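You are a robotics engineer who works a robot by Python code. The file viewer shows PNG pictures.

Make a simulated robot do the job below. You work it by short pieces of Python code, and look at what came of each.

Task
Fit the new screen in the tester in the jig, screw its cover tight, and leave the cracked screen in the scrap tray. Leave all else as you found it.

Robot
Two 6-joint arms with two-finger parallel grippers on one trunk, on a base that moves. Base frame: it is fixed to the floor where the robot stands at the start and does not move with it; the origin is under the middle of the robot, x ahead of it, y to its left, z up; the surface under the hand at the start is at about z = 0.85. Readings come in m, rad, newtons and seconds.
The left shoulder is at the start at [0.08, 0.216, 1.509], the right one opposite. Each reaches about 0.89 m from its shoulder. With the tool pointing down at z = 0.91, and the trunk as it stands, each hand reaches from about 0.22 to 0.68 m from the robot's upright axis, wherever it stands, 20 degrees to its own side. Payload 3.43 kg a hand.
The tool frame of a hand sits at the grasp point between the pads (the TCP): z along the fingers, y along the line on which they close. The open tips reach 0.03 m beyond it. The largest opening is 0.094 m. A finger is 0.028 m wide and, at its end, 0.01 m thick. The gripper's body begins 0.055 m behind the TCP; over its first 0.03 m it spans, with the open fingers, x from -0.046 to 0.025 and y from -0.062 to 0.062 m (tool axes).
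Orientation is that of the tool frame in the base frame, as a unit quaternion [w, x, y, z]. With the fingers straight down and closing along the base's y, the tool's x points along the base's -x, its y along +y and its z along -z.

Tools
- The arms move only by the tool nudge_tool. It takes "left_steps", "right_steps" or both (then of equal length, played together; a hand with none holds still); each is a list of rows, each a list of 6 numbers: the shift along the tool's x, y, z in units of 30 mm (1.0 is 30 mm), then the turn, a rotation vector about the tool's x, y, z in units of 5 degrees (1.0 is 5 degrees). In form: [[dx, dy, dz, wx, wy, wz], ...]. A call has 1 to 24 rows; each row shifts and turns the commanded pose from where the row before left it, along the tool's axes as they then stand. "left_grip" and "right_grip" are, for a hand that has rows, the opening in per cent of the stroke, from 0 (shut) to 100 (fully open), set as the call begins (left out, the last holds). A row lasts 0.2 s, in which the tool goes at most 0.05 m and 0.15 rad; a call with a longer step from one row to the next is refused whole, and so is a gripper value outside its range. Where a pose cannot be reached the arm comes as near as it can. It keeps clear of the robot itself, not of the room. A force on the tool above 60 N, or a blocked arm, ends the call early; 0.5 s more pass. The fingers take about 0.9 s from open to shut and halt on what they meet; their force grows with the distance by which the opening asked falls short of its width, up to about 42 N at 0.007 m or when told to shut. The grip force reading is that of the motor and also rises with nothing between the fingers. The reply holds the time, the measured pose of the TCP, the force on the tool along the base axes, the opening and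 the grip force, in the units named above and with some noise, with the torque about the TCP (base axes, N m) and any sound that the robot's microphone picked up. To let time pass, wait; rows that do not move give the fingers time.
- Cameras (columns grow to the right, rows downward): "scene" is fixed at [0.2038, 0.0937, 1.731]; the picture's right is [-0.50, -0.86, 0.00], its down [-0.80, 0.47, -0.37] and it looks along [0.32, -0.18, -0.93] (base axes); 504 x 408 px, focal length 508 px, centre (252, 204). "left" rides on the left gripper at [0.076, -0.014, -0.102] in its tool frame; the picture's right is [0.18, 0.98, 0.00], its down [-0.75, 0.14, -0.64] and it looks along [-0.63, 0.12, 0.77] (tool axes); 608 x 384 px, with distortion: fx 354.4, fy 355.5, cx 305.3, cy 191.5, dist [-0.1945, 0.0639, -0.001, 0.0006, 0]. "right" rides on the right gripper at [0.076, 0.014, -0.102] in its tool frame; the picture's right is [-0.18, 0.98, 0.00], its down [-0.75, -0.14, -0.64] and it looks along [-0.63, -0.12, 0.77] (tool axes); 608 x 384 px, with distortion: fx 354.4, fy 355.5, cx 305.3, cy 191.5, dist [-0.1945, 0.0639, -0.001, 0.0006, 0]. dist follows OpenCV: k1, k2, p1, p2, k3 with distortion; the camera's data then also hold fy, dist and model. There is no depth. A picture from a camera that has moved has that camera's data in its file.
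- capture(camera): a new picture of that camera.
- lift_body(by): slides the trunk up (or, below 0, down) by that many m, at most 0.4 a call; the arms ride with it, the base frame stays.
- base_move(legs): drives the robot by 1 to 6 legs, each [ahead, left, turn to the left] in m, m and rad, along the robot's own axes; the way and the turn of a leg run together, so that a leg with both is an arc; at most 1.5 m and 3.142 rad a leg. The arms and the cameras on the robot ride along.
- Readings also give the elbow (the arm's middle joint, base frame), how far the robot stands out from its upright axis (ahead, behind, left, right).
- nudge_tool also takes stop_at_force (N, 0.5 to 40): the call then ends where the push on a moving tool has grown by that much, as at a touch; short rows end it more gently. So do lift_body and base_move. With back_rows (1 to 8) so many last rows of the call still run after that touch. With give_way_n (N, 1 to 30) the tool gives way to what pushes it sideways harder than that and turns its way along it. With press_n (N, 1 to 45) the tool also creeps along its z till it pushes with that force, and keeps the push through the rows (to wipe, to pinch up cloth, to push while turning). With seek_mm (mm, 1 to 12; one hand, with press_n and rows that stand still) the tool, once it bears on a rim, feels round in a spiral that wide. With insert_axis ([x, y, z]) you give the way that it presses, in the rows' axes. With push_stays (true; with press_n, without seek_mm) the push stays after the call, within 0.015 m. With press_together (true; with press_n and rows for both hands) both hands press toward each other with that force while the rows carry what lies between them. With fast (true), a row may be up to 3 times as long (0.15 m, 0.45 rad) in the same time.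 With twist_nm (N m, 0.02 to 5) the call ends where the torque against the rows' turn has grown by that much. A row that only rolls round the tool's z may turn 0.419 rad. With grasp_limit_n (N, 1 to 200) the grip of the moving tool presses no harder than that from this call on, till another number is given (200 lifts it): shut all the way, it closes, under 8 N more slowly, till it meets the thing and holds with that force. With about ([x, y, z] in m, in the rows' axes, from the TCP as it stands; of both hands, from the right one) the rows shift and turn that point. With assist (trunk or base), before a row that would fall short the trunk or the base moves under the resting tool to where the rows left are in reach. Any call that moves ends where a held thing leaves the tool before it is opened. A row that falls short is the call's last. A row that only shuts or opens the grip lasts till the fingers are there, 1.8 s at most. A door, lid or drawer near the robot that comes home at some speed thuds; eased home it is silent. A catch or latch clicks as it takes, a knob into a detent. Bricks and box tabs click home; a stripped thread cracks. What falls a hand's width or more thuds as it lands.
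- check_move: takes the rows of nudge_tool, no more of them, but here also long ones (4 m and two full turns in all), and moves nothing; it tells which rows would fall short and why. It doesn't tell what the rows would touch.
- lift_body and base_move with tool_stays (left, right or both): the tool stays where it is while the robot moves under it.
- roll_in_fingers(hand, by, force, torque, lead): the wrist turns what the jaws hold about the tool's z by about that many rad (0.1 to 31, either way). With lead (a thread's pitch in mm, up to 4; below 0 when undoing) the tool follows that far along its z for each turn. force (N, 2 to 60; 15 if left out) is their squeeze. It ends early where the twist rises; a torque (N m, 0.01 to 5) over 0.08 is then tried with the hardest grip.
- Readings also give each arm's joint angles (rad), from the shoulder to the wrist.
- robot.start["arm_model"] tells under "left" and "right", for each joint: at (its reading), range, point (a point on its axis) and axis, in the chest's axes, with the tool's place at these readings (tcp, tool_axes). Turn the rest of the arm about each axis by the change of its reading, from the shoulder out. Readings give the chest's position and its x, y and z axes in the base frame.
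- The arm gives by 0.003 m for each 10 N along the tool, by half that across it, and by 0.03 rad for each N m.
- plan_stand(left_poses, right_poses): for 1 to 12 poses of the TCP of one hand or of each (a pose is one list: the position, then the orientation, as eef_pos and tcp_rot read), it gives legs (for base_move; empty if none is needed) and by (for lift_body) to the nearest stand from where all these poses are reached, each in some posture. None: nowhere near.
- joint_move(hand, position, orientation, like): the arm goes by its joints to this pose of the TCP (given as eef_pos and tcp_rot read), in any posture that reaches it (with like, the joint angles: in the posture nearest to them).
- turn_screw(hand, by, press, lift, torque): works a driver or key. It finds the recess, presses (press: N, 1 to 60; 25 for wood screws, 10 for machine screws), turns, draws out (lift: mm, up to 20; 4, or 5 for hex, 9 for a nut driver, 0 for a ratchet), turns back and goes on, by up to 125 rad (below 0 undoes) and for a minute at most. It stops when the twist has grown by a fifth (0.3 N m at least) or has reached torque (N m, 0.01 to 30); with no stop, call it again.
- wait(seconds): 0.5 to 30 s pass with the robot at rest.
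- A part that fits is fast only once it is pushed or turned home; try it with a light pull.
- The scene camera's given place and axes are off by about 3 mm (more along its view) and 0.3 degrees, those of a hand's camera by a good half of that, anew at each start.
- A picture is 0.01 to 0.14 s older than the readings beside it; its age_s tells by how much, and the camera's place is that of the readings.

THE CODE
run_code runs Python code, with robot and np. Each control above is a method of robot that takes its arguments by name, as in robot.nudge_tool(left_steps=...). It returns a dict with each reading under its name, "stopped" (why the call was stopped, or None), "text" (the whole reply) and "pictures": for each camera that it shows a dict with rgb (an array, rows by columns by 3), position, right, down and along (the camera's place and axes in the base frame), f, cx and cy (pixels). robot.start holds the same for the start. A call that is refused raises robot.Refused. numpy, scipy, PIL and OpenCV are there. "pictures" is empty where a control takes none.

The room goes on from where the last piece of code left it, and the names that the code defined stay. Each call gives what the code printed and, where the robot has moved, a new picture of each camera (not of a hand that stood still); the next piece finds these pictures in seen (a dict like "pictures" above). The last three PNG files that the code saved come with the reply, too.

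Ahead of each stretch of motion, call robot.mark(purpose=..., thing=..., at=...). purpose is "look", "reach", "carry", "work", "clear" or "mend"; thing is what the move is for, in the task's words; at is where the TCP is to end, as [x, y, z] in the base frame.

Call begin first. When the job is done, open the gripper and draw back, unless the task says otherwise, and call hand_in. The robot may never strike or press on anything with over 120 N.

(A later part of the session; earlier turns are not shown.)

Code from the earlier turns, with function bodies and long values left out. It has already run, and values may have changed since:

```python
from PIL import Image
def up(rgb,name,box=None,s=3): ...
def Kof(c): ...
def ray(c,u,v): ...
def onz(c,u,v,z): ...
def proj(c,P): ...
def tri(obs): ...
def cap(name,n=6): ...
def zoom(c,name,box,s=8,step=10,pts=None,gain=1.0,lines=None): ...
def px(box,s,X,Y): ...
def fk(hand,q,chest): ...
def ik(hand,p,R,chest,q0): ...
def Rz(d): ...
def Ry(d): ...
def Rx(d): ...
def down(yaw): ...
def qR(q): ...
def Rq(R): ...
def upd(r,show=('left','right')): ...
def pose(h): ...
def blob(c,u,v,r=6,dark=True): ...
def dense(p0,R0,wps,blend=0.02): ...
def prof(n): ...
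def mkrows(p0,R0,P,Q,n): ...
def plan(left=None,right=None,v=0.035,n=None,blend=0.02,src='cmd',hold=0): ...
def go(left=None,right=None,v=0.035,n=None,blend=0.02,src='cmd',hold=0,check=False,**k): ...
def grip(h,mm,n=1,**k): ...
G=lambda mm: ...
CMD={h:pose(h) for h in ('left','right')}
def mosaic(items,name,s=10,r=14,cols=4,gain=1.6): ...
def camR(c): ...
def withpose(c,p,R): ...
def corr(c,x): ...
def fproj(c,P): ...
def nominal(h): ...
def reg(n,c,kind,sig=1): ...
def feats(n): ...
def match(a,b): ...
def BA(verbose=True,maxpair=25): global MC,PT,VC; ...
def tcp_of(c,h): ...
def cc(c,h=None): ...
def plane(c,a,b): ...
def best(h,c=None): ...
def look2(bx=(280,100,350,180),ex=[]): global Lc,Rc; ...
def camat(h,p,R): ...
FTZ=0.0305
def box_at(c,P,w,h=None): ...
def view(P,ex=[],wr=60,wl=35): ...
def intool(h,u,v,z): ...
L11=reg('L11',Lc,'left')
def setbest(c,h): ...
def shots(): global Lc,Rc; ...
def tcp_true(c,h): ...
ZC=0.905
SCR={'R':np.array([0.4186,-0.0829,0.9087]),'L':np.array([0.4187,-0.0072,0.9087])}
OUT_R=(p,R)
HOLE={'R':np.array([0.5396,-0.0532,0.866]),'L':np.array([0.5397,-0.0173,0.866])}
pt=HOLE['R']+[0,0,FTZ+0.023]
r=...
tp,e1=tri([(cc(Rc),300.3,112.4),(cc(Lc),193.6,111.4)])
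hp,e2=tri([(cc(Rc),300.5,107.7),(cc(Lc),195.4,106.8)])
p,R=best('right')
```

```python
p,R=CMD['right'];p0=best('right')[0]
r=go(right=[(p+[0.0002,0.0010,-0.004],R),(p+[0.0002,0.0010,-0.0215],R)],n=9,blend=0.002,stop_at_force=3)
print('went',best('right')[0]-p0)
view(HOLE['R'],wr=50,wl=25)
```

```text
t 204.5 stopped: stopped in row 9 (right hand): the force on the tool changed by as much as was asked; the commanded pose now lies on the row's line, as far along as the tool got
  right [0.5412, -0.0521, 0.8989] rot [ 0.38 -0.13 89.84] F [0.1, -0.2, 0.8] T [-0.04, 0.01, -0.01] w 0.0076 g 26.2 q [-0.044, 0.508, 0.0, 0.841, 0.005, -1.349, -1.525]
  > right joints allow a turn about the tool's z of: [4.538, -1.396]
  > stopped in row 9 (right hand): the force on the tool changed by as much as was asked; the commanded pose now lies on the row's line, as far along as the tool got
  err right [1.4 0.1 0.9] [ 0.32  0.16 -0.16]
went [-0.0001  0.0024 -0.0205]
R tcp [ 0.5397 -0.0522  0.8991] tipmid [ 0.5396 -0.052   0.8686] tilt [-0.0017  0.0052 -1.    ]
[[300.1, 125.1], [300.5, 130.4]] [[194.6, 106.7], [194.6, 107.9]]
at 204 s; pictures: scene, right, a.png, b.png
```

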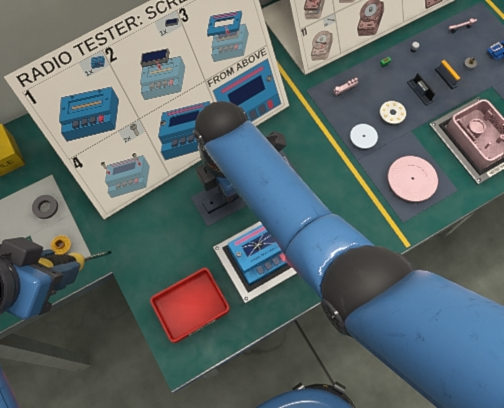

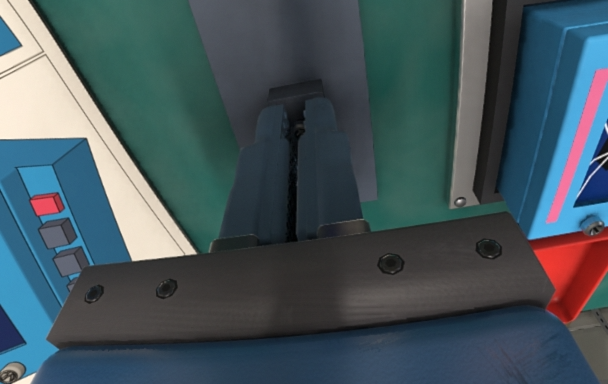

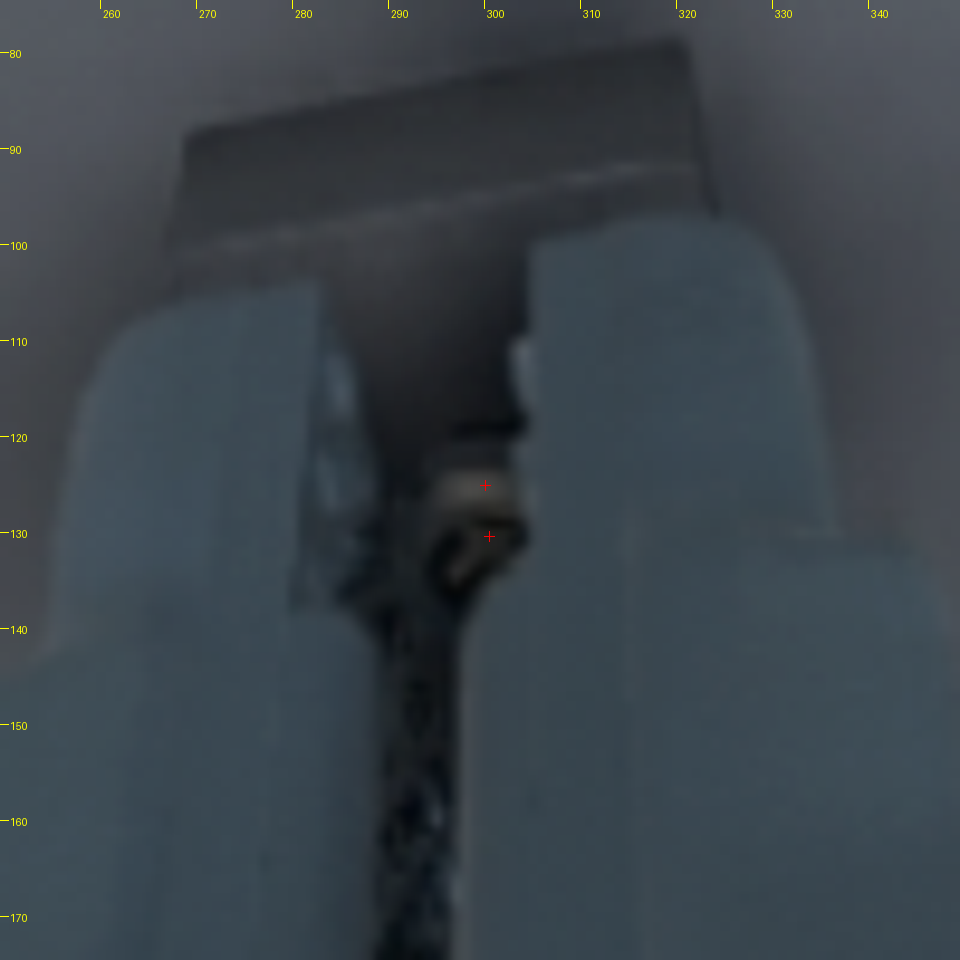

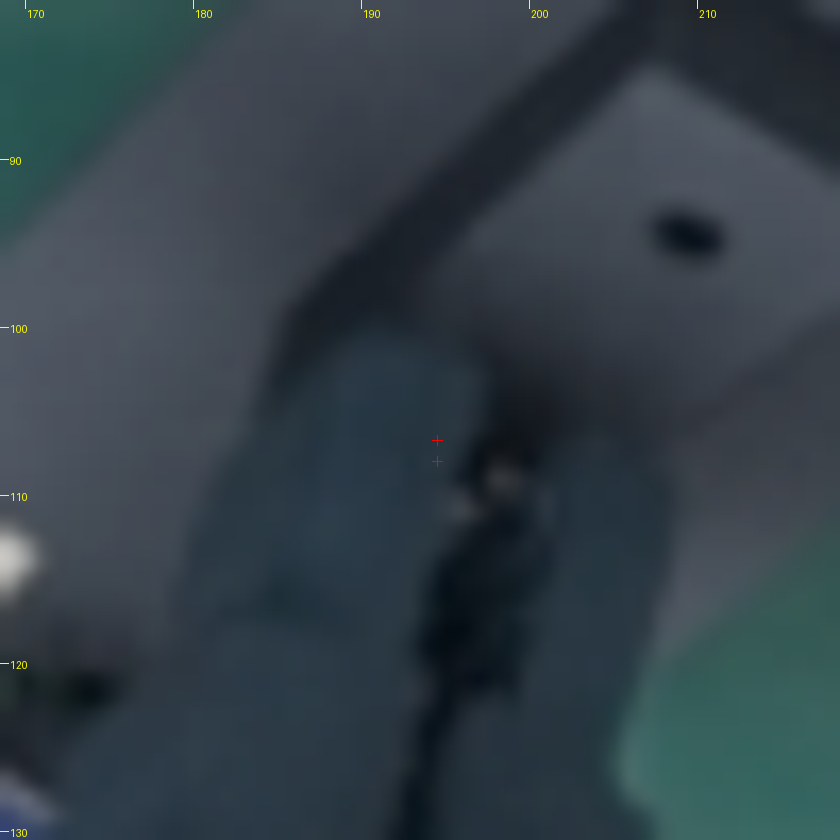

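```python
PUT_R=best('right');CMD['right']=PUT_R;p,R=PUT_R
pt=np.r_[SCR['L'][:2],ZC+FTZ+0.012]
robot.mark(purpose='clear',thing='right cover screw',at=(p+[0,0,0.03]).tolist())
grip('right',18,1)
robot.mark(purpose='reach',thing='left cover screw',at=pt.tolist())
r=go(right=[(p+[0,0,0.03],R),((0.50,-0.04,0.962),down(75)),(pt+[0.005,0,0.012],down(47)),(pt,down(45))],v=0.03,blend=0.015)
view(SCR['L']+[0,0,0.0015],wr=50,wl=25)
```

```text
t 205.0 stopped: None
  right [0.5415, -0.052, 0.8984] rot [ 0.25 -0.13 89.84] F [0.2, -0.3, 0.4] T [0.01, -0.01, 0.0] w 0.0173 g 0.0 q [-0.044, 0.51, 0.0, 0.836, 0.005, -1.347, -1.525]
  > left_mean force: [-0.04, -0.38, -0.46]
  > right_mean force: [-0.26, -0.37, 0.73]
  > right joints allow a turn about the tool's z of: [4.538, -1.396]
t 207.8 stopped: None
  right [0.4192, -0.0061, 0.9463] rot [-0.24  0.24 45.28] F [-0.2, 0.2, 1.0] T [-0.02, -0.01, 0.01] w 0.0173 g 0.0 q [-0.178, 0.103, 0.0, 1.583, -0.005, -1.686, -0.613]
  > right joints allow a turn about the tool's z of: [3.491, -2.269]
  err right [ 0.5  1.1 -1.2] [-0.3   0.12  0.28]
R tcp [ 0.4184 -0.0067  0.9466] tipmid [ 0.4184 -0.0068  0.9161] tilt [-0.0001 -0.0049 -1.    ]
[[299.6, 123.8], [300.5, 130.4]] [[105.1, 67.1], [102.9, 71.1]]
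at 208 s; pictures: scene, right, a.png, b.png
```

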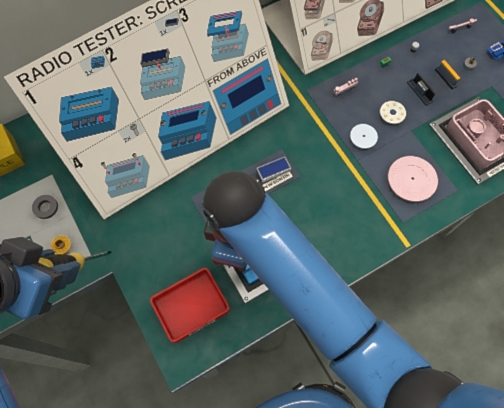

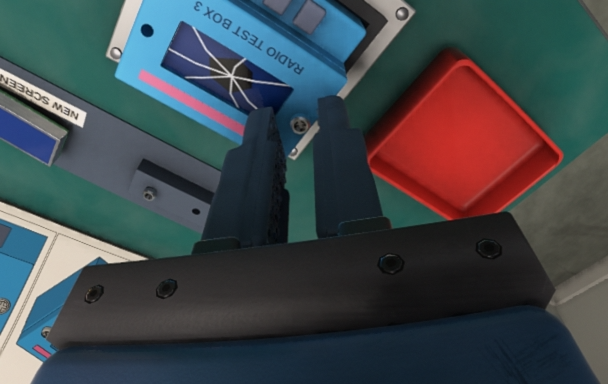

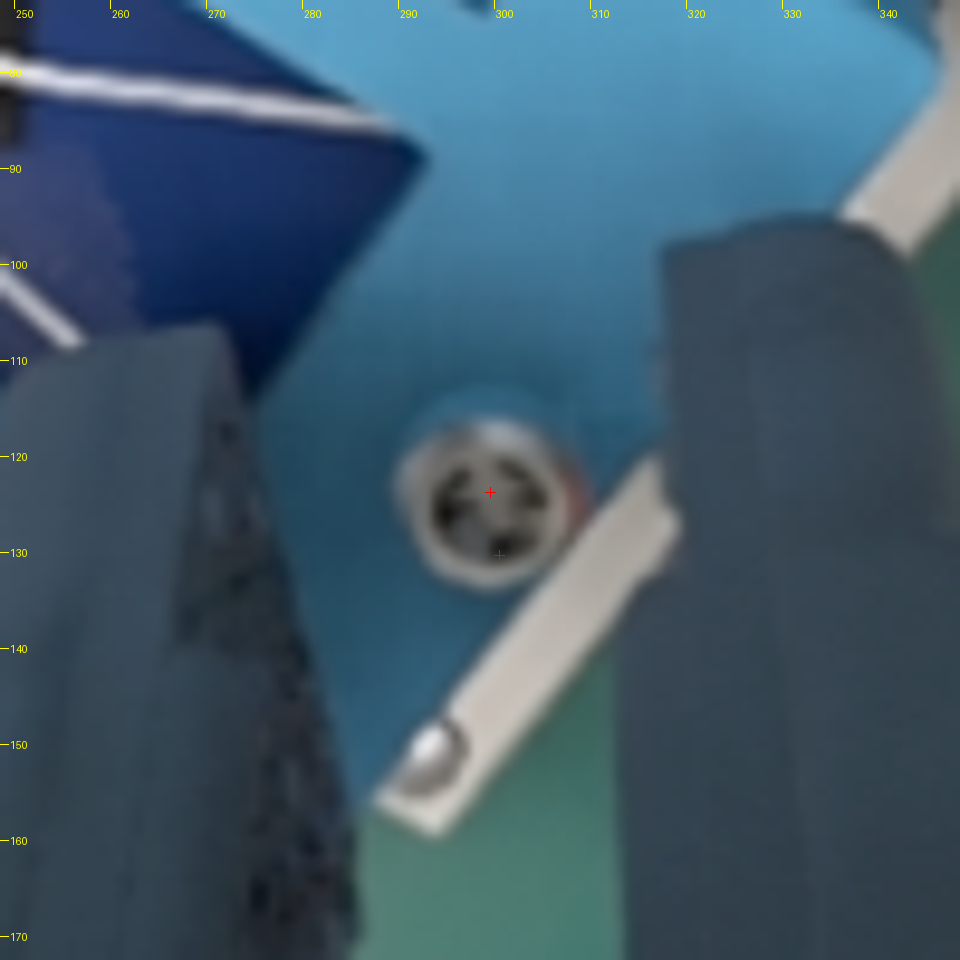

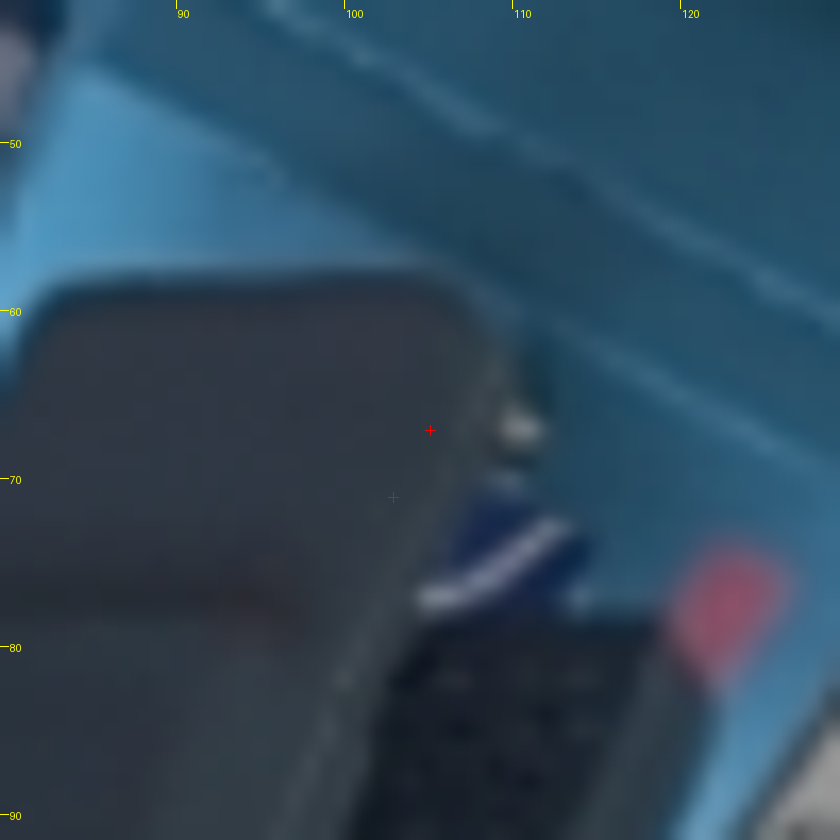

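```python
R13=reg('R13',Rc,'right')
p,R=best('right');d=intool('right',299.6,125.8,p[2]-0.9105);print(d)
pt=CMD['right'][0]+R@[d[0],d[1],0]+[0,0,0.9372-p[2]]
r=go(right=[(pt,down(45))],n=3,stop_at_force=4)
print(best('right'))
if not r['stopped']:
    robot.mark(purpose='work',thing='left cover screw',at=pt.tolist())
    r=upd(robot.roll_in_fingers(hand='right',by=-31,force=15,lead=-0.8),('right',))
view(SCR['L']+[0,0,0.005],wr=50,wl=35)
```

```text
[-0.0008 -0.0006  0.0361]
t 208.8 stopped: None
  right [0.4191, -0.0076, 0.9363] rot [-0.24  0.24 45.39] F [-0.2, 0.5, -0.6] T [0.0, 0.0, -0.01] w 0.0173 g 0.0 q [-0.176, 0.105, 0.0, 1.553, -0.005, -1.658, -0.613]
  > right joints allow a turn about the tool's z of: [3.491, -2.269]
  err right [-0.6 -0.5 -1.8] [-0.3   0.12  0.39]
(array([ 0.4186, -0.0073,  0.938 ]), array([[-0.7036, -0.7106, -0.    ],
       [-0.7106,  0.7036, -0.0042],
       [ 0.003 , -0.003 , -1.    ]]))
t 233.3 stopped: the grip shut on nothing
  right [0.4203, -0.0062, 0.9438] rot [ -0.16   0.32 155.29] F [0.6, -0.3, -0.8] T [0.01, -0.02, 0.0] w 0.0009 g 0.1 q [-0.178, 0.106, 0.0, 1.567, -0.005, -1.674, -2.532]
  > fingers rolled: -8.203
  > strokes: 4
  > stopped: the grip shut on nothing
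R tcp [ 0.4191 -0.0064  0.9437] tipmid [ 0.4191 -0.0066  0.9132] tilt [ 0.0008 -0.0053 -1.    ]
[[302.2, 130.9], [300.5, 130.4]] [[104.0, 69.7], [104.7, 69.2]]
at 233 s; pictures: scene, right, a.png, b.png
```

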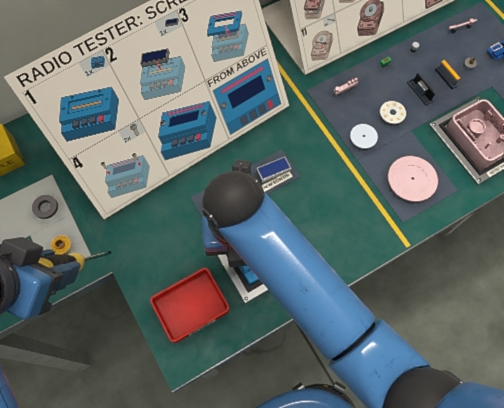

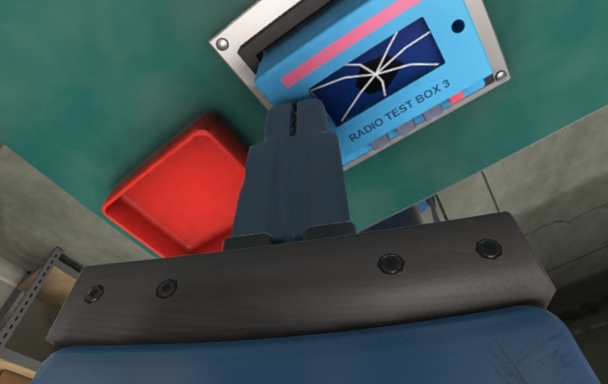

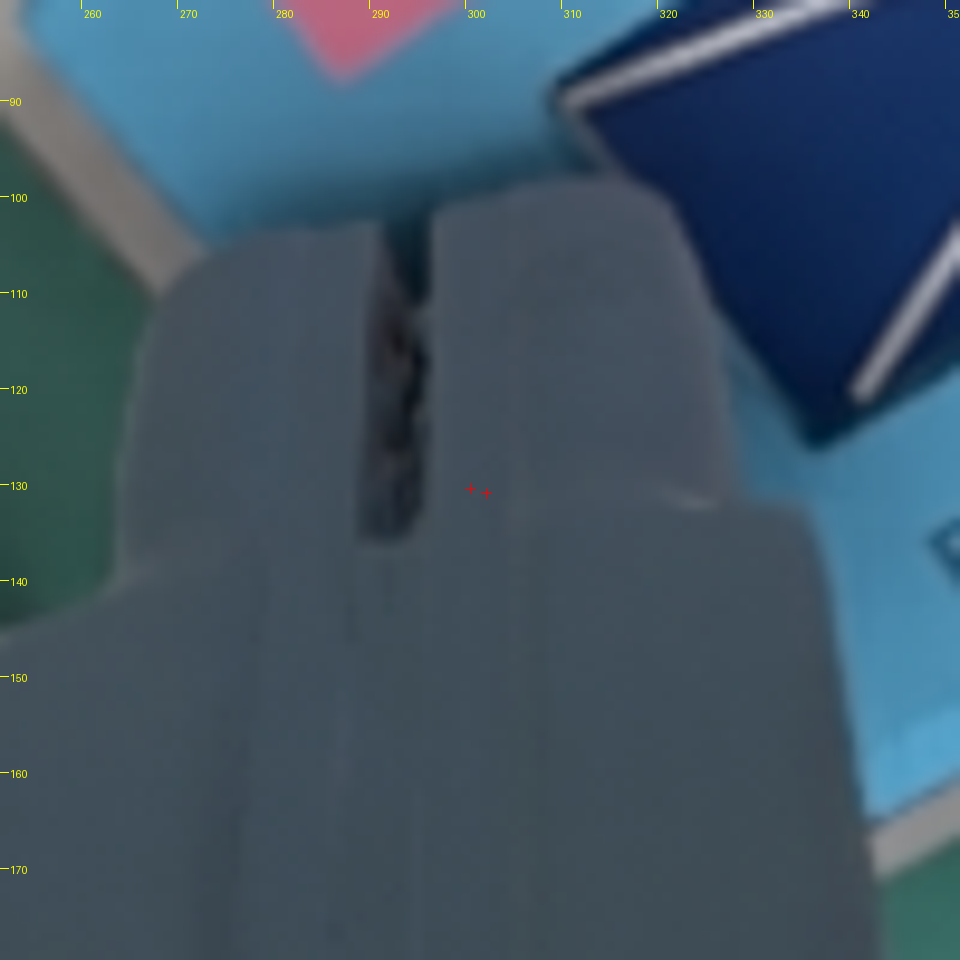

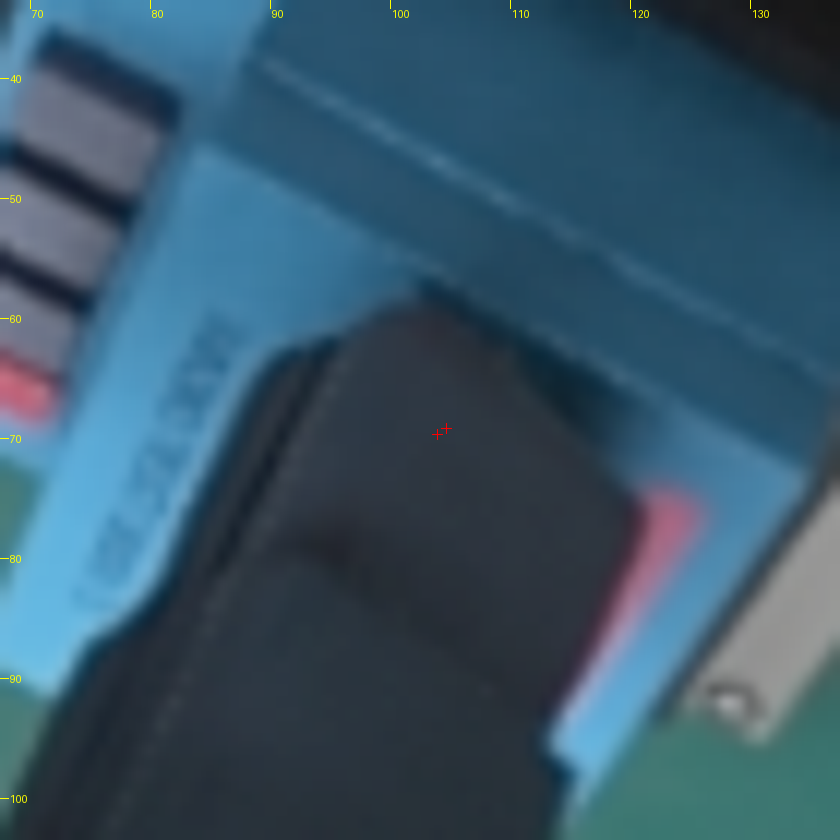

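```python
CMD['right']=best('right');p,R=CMD['right']
pt=np.r_[SCR['L'][:2],0.9440]
robot.mark(purpose='mend',thing='left cover screw',at=[*SCR['L'][:2].tolist(),0.9362])
r=go(right=[(pt,down(45))],v=0.042,right_grip=G(17))
view(SCR['L']+[0,0,0.0025],wr=50,wl=35)
```

```text
t 236.8 stopped: None
  right [0.4184, -0.0063, 0.9425] rot [-0.35  0.   44.92] F [-1.0, 0.0, -0.2] T [-0.01, -0.01, 0.03] w 0.0167 g 0.0 q [-0.178, 0.105, 0.0, 1.569, -0.003, -1.676, -0.607]
  > right joints allow a turn about the tool's z of: [3.491, -2.269]
  err right [-0.3  0.9 -1.5] [-0.32 -0.13 -0.08]
R tcp [ 0.4189 -0.0064  0.9433] tipmid [ 0.419  -0.0065  0.9128] tilt [ 0.0008 -0.0043 -1.    ]
[[299.5, 127.3], [300.5, 130.4]] [[104.7, 67.8], [104.6, 68.8]]
at 237 s; pictures: scene, right, a.png, b.png
```

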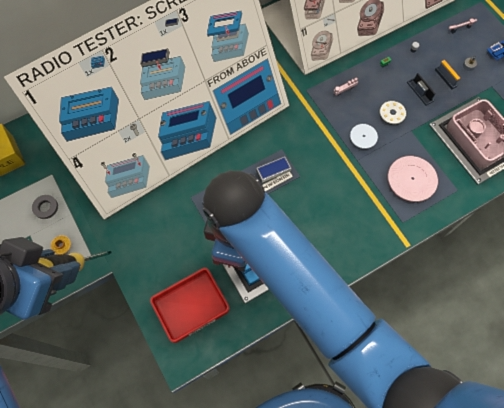

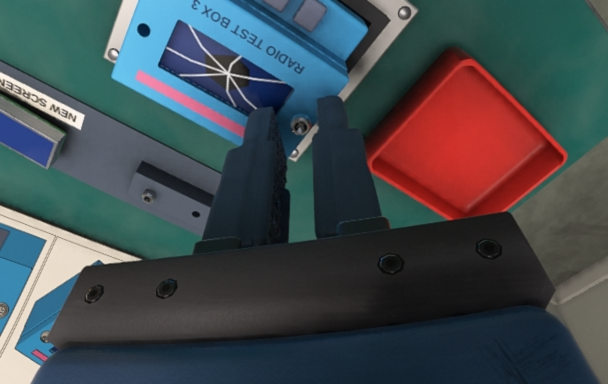

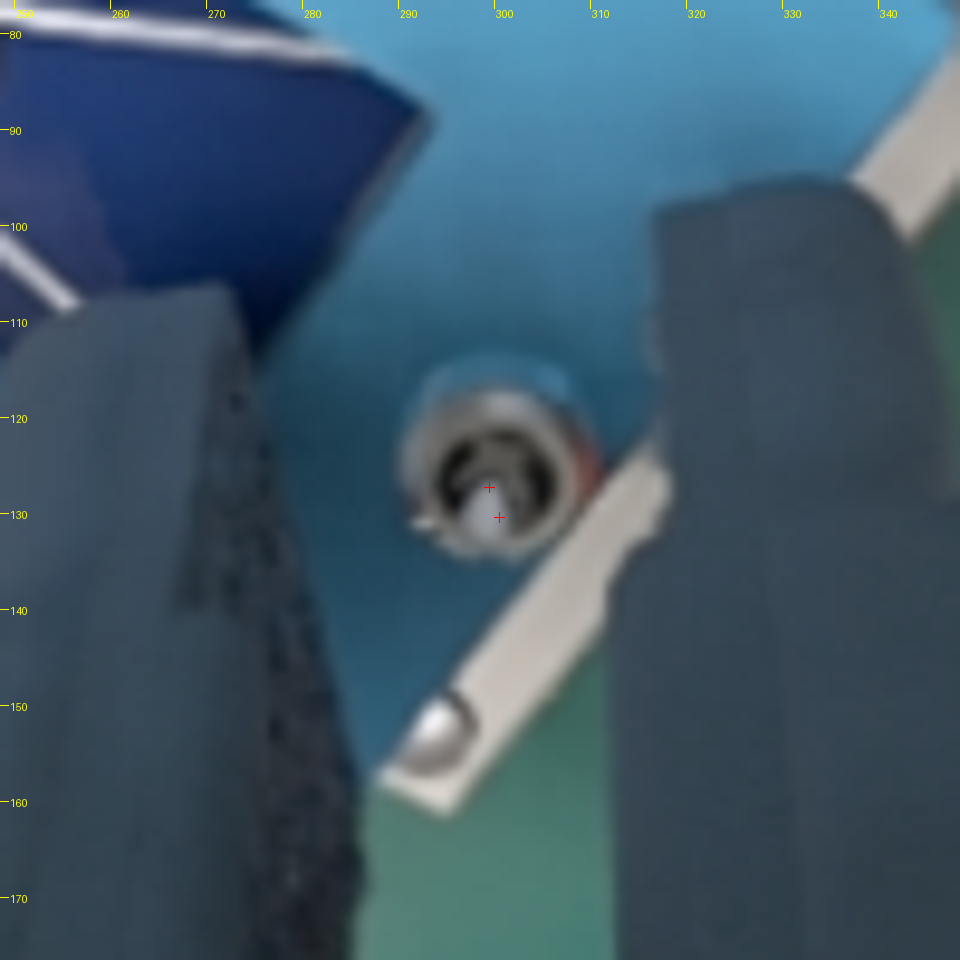

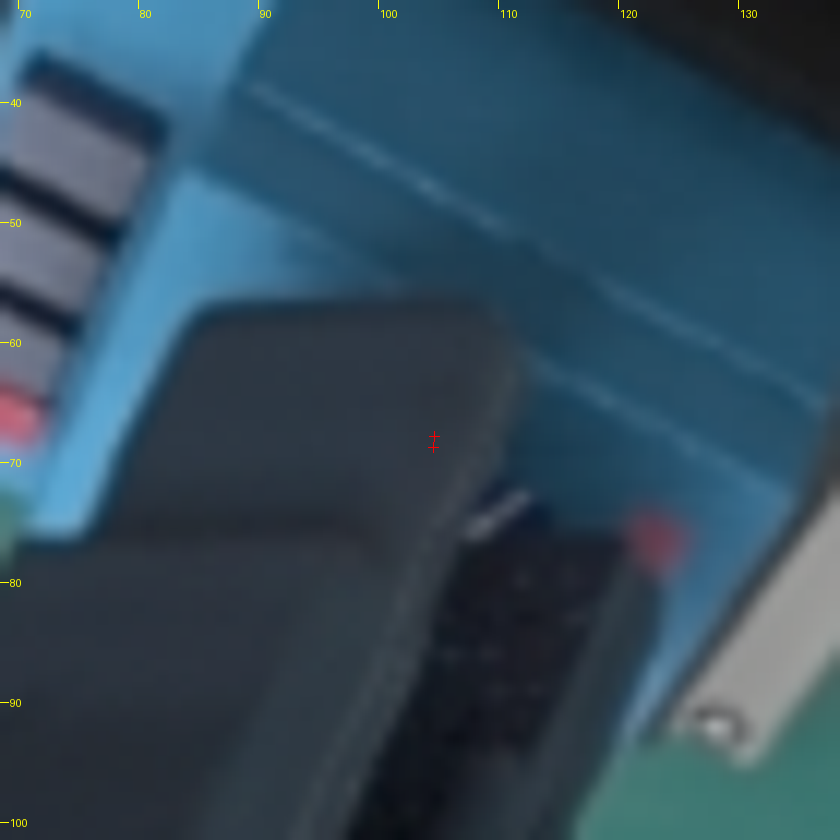

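```python
p,R=CMD['right']
r=go(right=[(p+[0,0,-0.0071],R)],n=3,stop_at_force=3)
print(best('right'))
if not r['stopped']:
    robot.mark(purpose='work',thing='left cover screw',at=CMD['right'][0].tolist())
    r=upd(robot.roll_in_fingers(hand='right',by=-31,force=24,lead=-0.8),('right',))
view(SCR['L']+[0,0,0.005],wr=50,wl=35)
```

```text
t 237.8 stopped: None
  right [0.4184, -0.007, 0.935] rot [-0.24  0.   45.03] F [0.0, -0.3, -0.2] T [-0.01, 0.01, -0.05] w 0.0167 g 0.2 q [-0.18, 0.105, 0.0, 1.546, -0.005, -1.651, -0.607]
  > right joints allow a turn about the tool's z of: [3.491, -2.269]
  err right [-0.3  0.2 -1.9] [-0.21 -0.09  0.03]
(array([ 0.4186, -0.0062,  0.9359]), array([[-0.7063, -0.7079,  0.0011],
       [-0.7079,  0.7063, -0.0043],
       [ 0.0023, -0.0038, -1.    ]]))
t 262.8 stopped: it has come off its thread and is still held
  right [0.4192, -0.0066, 0.9412] rot [  0.16  -0.16 155.4 ] F [-0.4, -0.3, -1.8] T [0.06, 0.01, 0.01] w 0.008 g 32.1 q [-0.173, 0.106, 0.0, 1.564, 0.002, -1.67, -2.536]
  > fingers rolled: -8.203
  > strokes: 4
  > stopped: it has come off its thread and is still held
R tcp [ 0.4194 -0.0068  0.9422] tipmid [ 0.4193 -0.0068  0.9117] tilt [-0.001   0.0024 -1.    ]
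[[302.1, 133.2], [300.5, 130.4]] [[103.9, 69.6], [105.2, 68.3]]
at 263 s; pictures: scene, right, a.png, b.png
```

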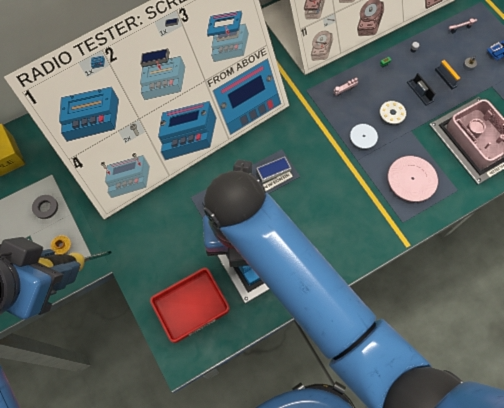

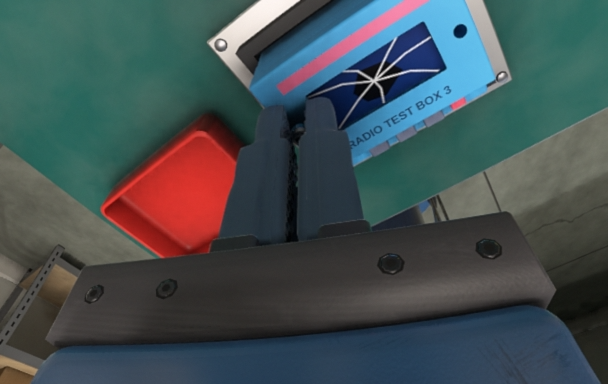

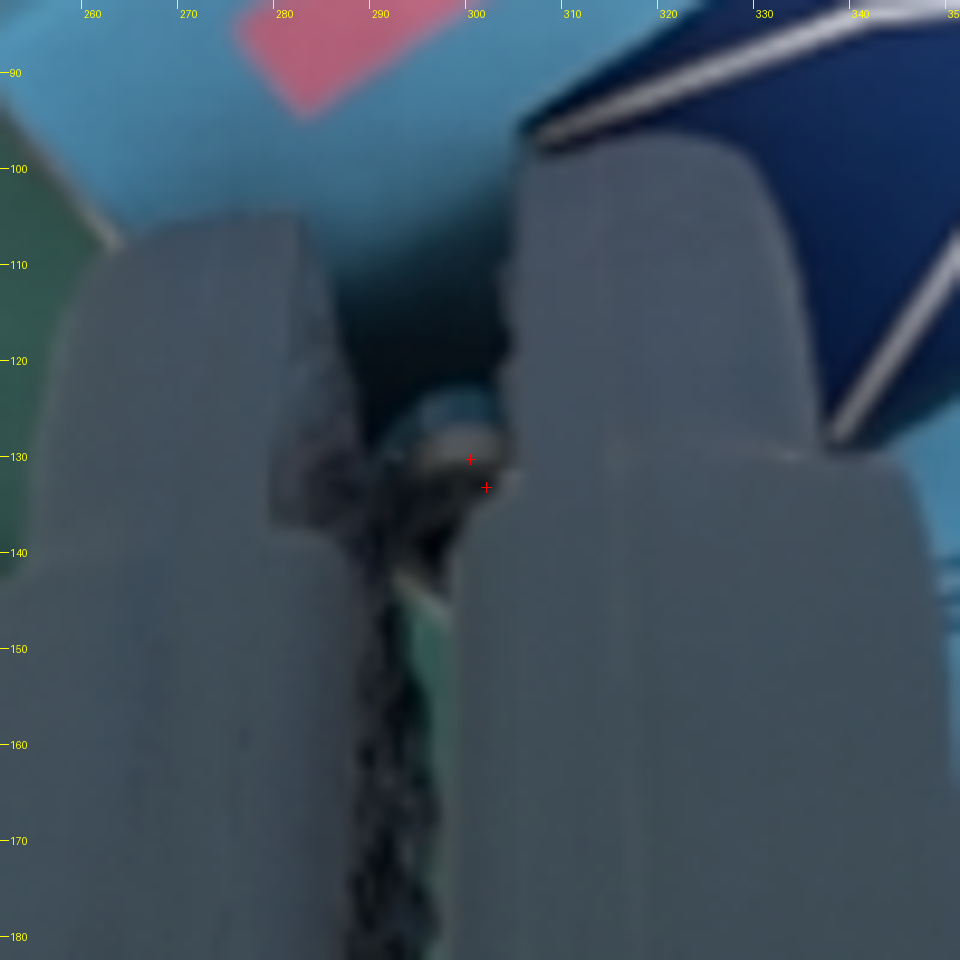

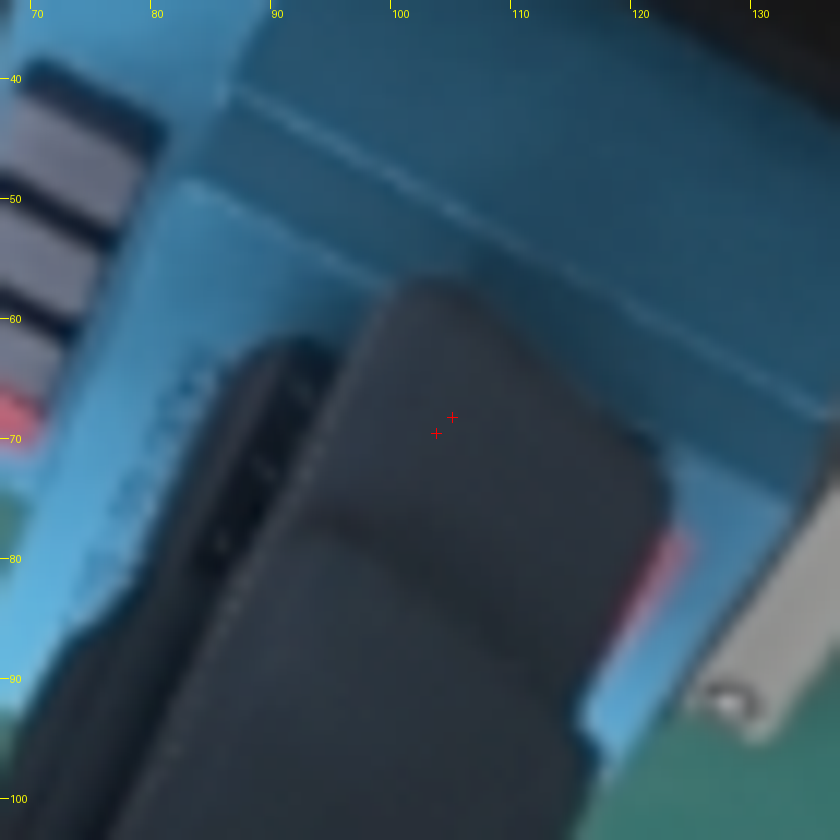

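```python
L_lift=Lc
CMD['right']=best('right');p,R=CMD['right']
robot.mark(purpose='mend',thing='tester',at=(p+[0,0,-0.0052]).tolist())
r=go(right=[(p+[0,0,-0.0052],R)],n=3,stop_at_force=4)
print(best('right'))
shots()
def cmp(cs,box,name,s=6,gain=1.3):
    W=(box[2]-box[0])*s;H=(box[3]-box[1])*s;M=Image.new('RGB',((W+4)*len(cs),H))
    for i,c in enumerate(cs):
        zoom(c,'/tmp/_t.bmp',box,s,10,gain=gain);M.paste(Image.open('/tmp/_t.bmp'),(i*(W+4),0))
    M.save(name)
cmp([L11,L_lift,Lc],(60,0,150,105),'a.png',5)
```

```text
t 264.6 stopped: None
  right [0.4189, -0.0089, 0.9374] rot [  0.    0.  155.4] F [2.3, -1.4, -2.2] T [-0.08, -0.06, -0.01] w 0.008 g 32.2 q [-0.176, 0.105, 0.0, 1.553, 0.0, -1.658, -2.534]
  > right joints allow a turn about the tool's z of: [5.411, -0.349]
  err right [-0.5 -2.1  0.4] [-0.14 -0.06  0.08]
(array([ 0.4192, -0.0078,  0.9378]), array([[ 0.9086, -0.4176, -0.0004],
       [-0.4176, -0.9086,  0.0003],
       [-0.0005, -0.0001, -1.    ]]))
at 265 s; pictures: scene, right, a.png
```

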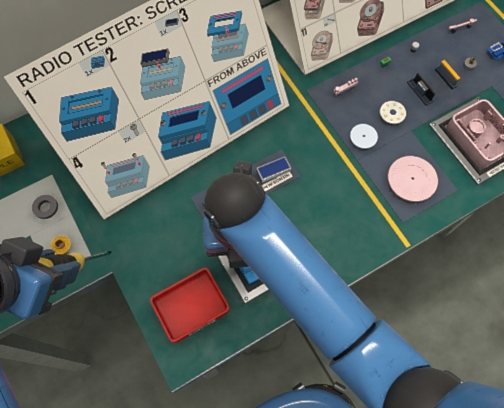

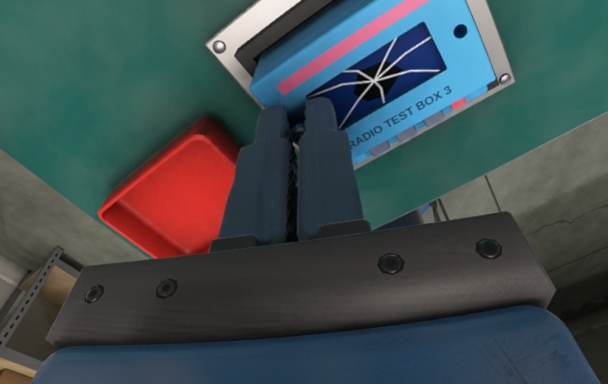

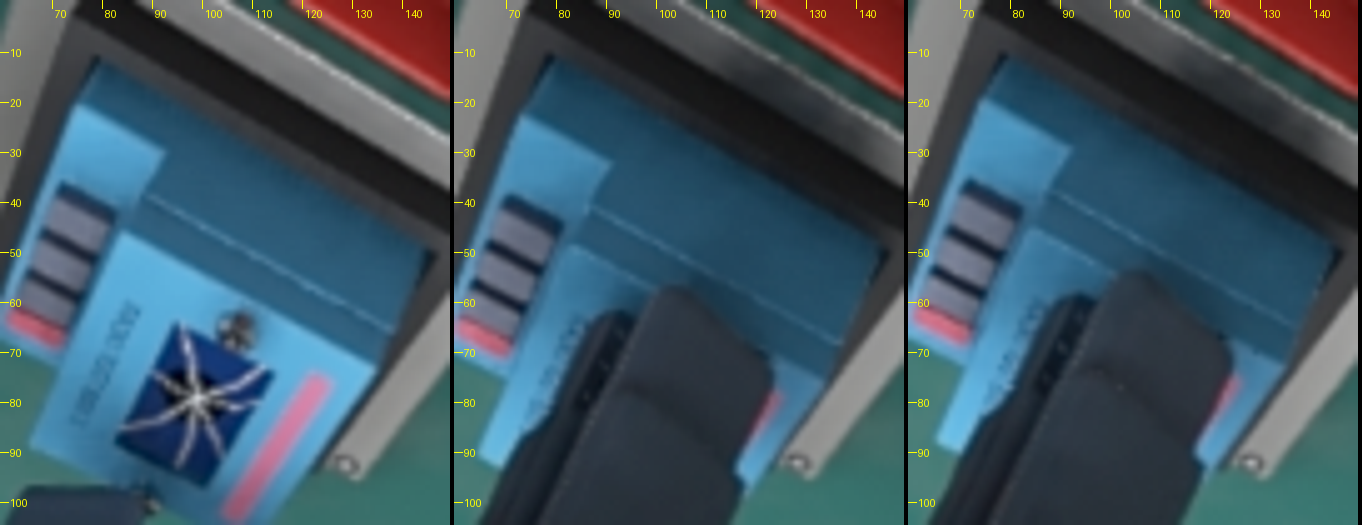

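```python
robot.mark(purpose='work',thing='left cover screw',at=CMD['right'][0].tolist())
r=upd(robot.roll_in_fingers(hand='right',by=-14,force=24,lead=-0.8),('right',))
view(SCR['L']+[0,0,0.005],wr=50,wl=35)
cmp([L11,L_lift,Lc],(60,0,150,105),'b.png',5)
```

```text
t 283.8 stopped: it has come off its thread and is still held
  right [0.4214, -0.0055, 0.9437] rot [  0.     0.   155.51] F [-0.6, 0.0, -0.6] T [-0.02, 0.02, -0.01] w 0.008 g 32.2 q [-0.176, 0.108, 0.0, 1.569, 0.0, -1.676, -2.538]
  > fingers rolled: -6.283
  > strokes: 3
  > stopped: it has come off its thread and is still held
R tcp [ 0.4209 -0.006   0.9442] tipmid [ 0.421  -0.006   0.9137] tilt [ 0.0007  0.0001 -1.    ]
[[305.8, 132.7], [300.5, 130.4]] [[104.0, 69.6], [106.5, 70.1]]
at 284 s; pictures: scene, right, a.png, b.png
```

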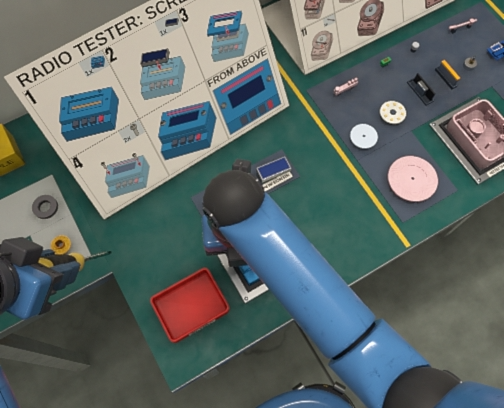

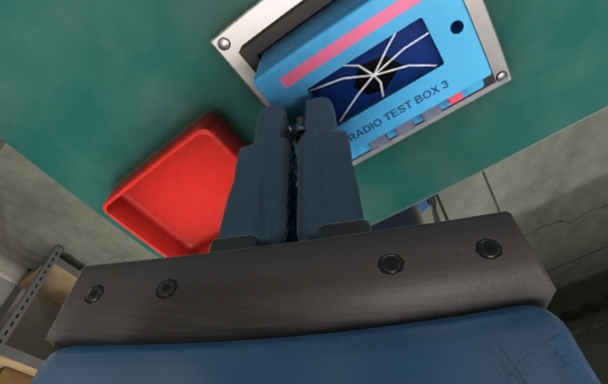

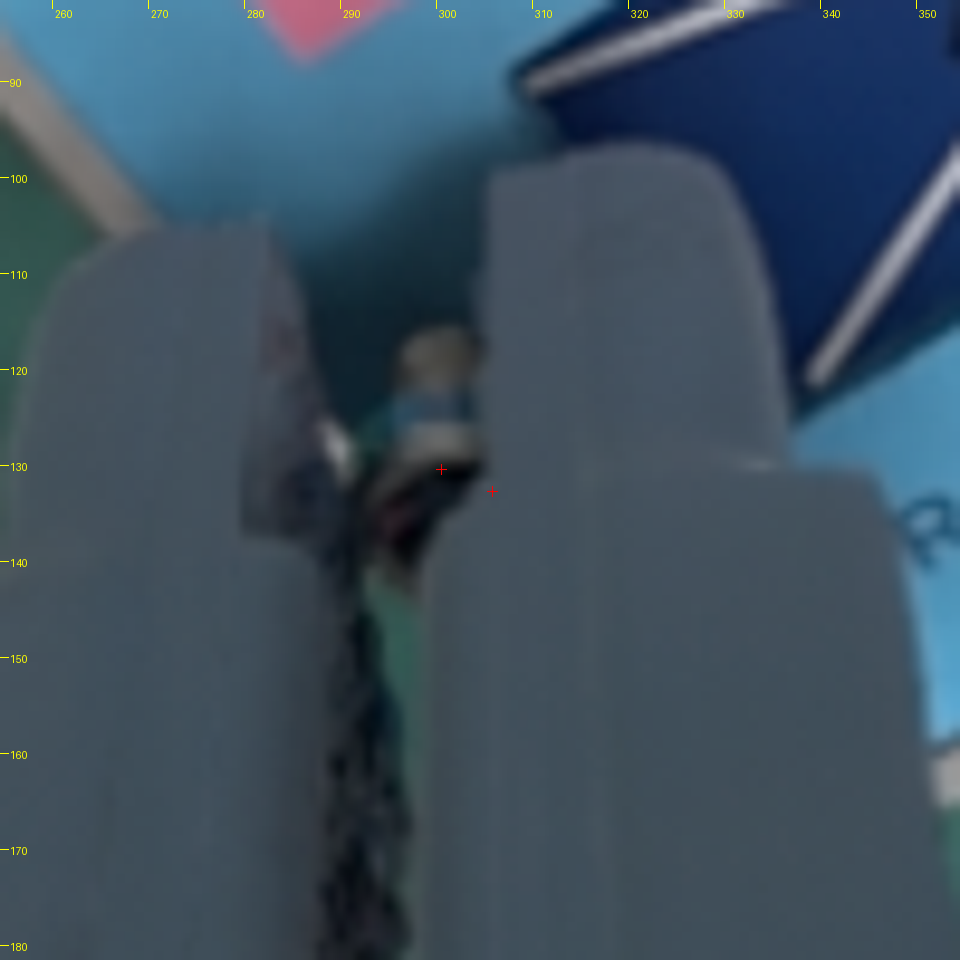

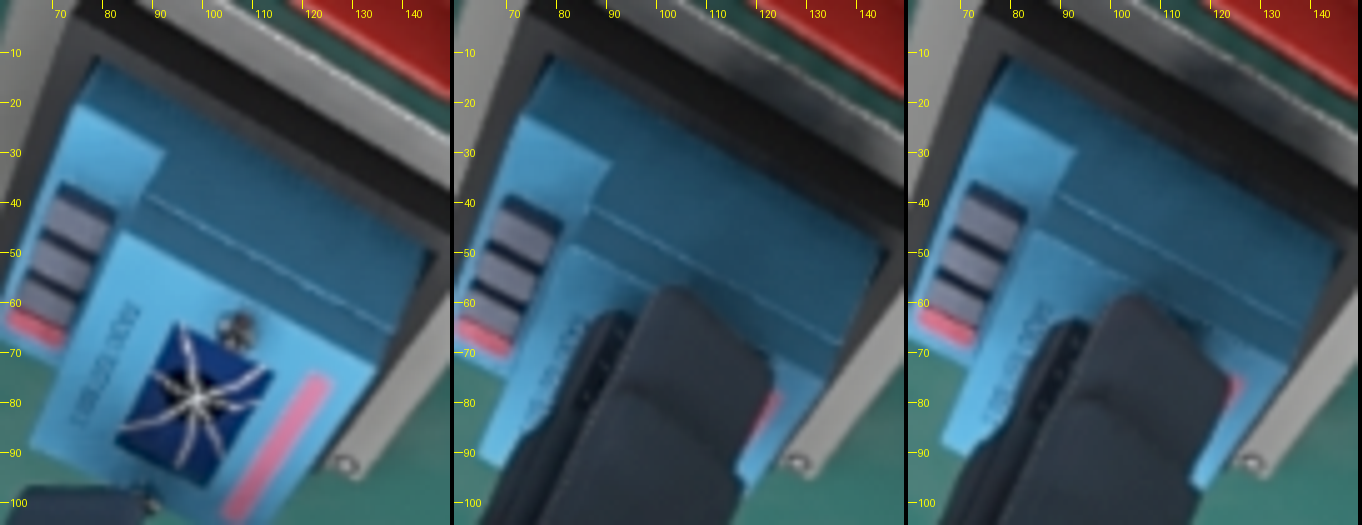

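```python
CMD['right']=best('right');p,R=CMD['right'];OUT_L=(p,R)
pt=HOLE['L']+[0,0,FTZ+0.021]
robot.mark(purpose='carry',thing='left cover screw',at=pt.tolist())
r=go(right=[(p+[0,0,0.032],R),(np.r_[pt[:2]-[0.02,0.0],p[2]+0.028],down(98)),(pt+[0,0,0.015],down(90)),(pt,down(90))],v=0.028,blend=0.012)
view(HOLE['L'],wr=50,wl=25)
```

```text
t 288.2 stopped: None
  right [0.5411, -0.0175, 0.9177] rot [-0.38 -0.38 89.84] F [-0.1, 0.5, -0.8] T [0.0, -0.01, -0.01] w 0.008 g 32.4 q [-0.113, 0.489, 0.0, 0.935, -0.002, -1.417, -1.456]
  > right joints allow a turn about the tool's z of: [4.363, -1.396]
  err right [ 1.4 -0.2  0.2] [-0.   -0.49 -0.16]
R tcp [ 0.5405 -0.0174  0.9183] tipmid [ 0.5407 -0.0174  0.8878] tilt [ 0.0075 -0.0005 -1.    ]
[[303.3, 107.4], [300.5, 130.4]] [[208.6, 94.5], [205.5, 108.7]]
at 288 s; pictures: scene, right, a.png, b.png
```

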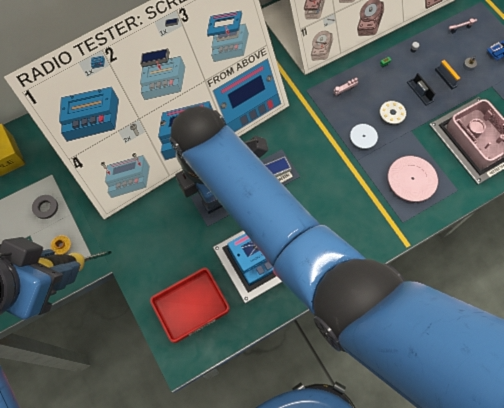

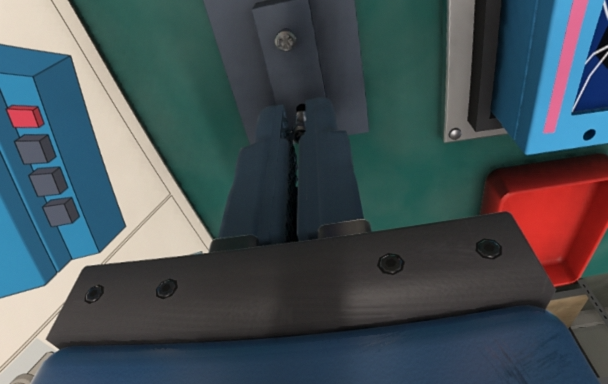

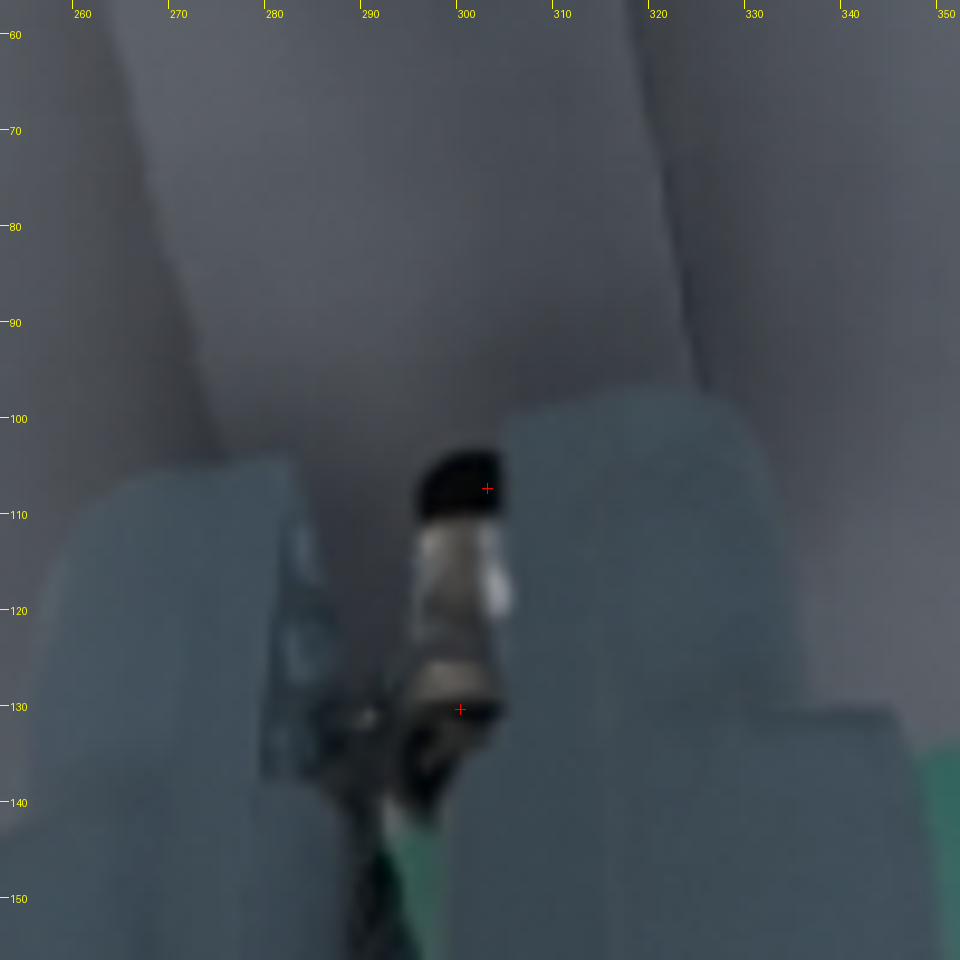

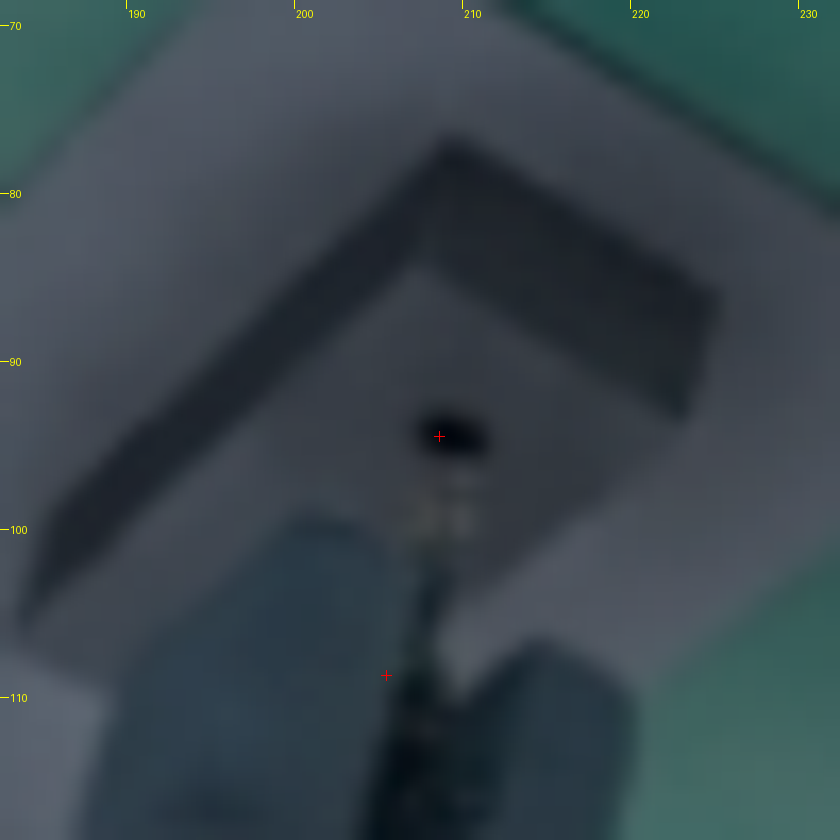

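```python
p0,R0_=best('right')
h=intool('right',301.7,108.6,p0[2]-0.866);s=intool('right',300.8,114.7,0.0457);d=R0_@(h-s);print(h,s,d)
p,R=CMD['right'][0],R0_;CMD['right']=(p,R)
r=go(right=[(p+[d[0],d[1],-0.004],R),(p+[d[0],d[1],-0.0205],R)],n=8,blend=0.002,stop_at_force=3)
print('went',best('right')[0]-p0,best('right')[0])
```

```text
[-0.0006  0.0003  0.0523] [-0.0004 -0.0001  0.0457] [-0.0003  0.0002 -0.0066]
t 290.5 stopped: stopped in row 8 (right hand): the force on the tool changed by as much as was asked; the commanded pose now lies on the row's line, as far along as the tool got
  right [0.5393, -0.0179, 0.8983] rot [-0.25 -0.13 89.84] F [-0.9, -0.7, 1.1] T [-0.03, 0.06, 0.01] w 0.008 g 32.5 q [-0.113, 0.515, 0.0, 0.827, -0.002, -1.337, -1.454]
  > right joints allow a turn about the tool's z of: [4.363, -1.396]
  > stopped in row 8 (right hand): the force on the tool changed by as much as was asked; the commanded pose now lies on the row's line, as far along as the tool got
  err right [-0.1 -0.8  1.3] [-0.05  0.19 -0.05]
went [-0.0005 -0.0004 -0.0195] [ 0.54   -0.0177  0.8987]
at 290 s; pictures: scene, right
```

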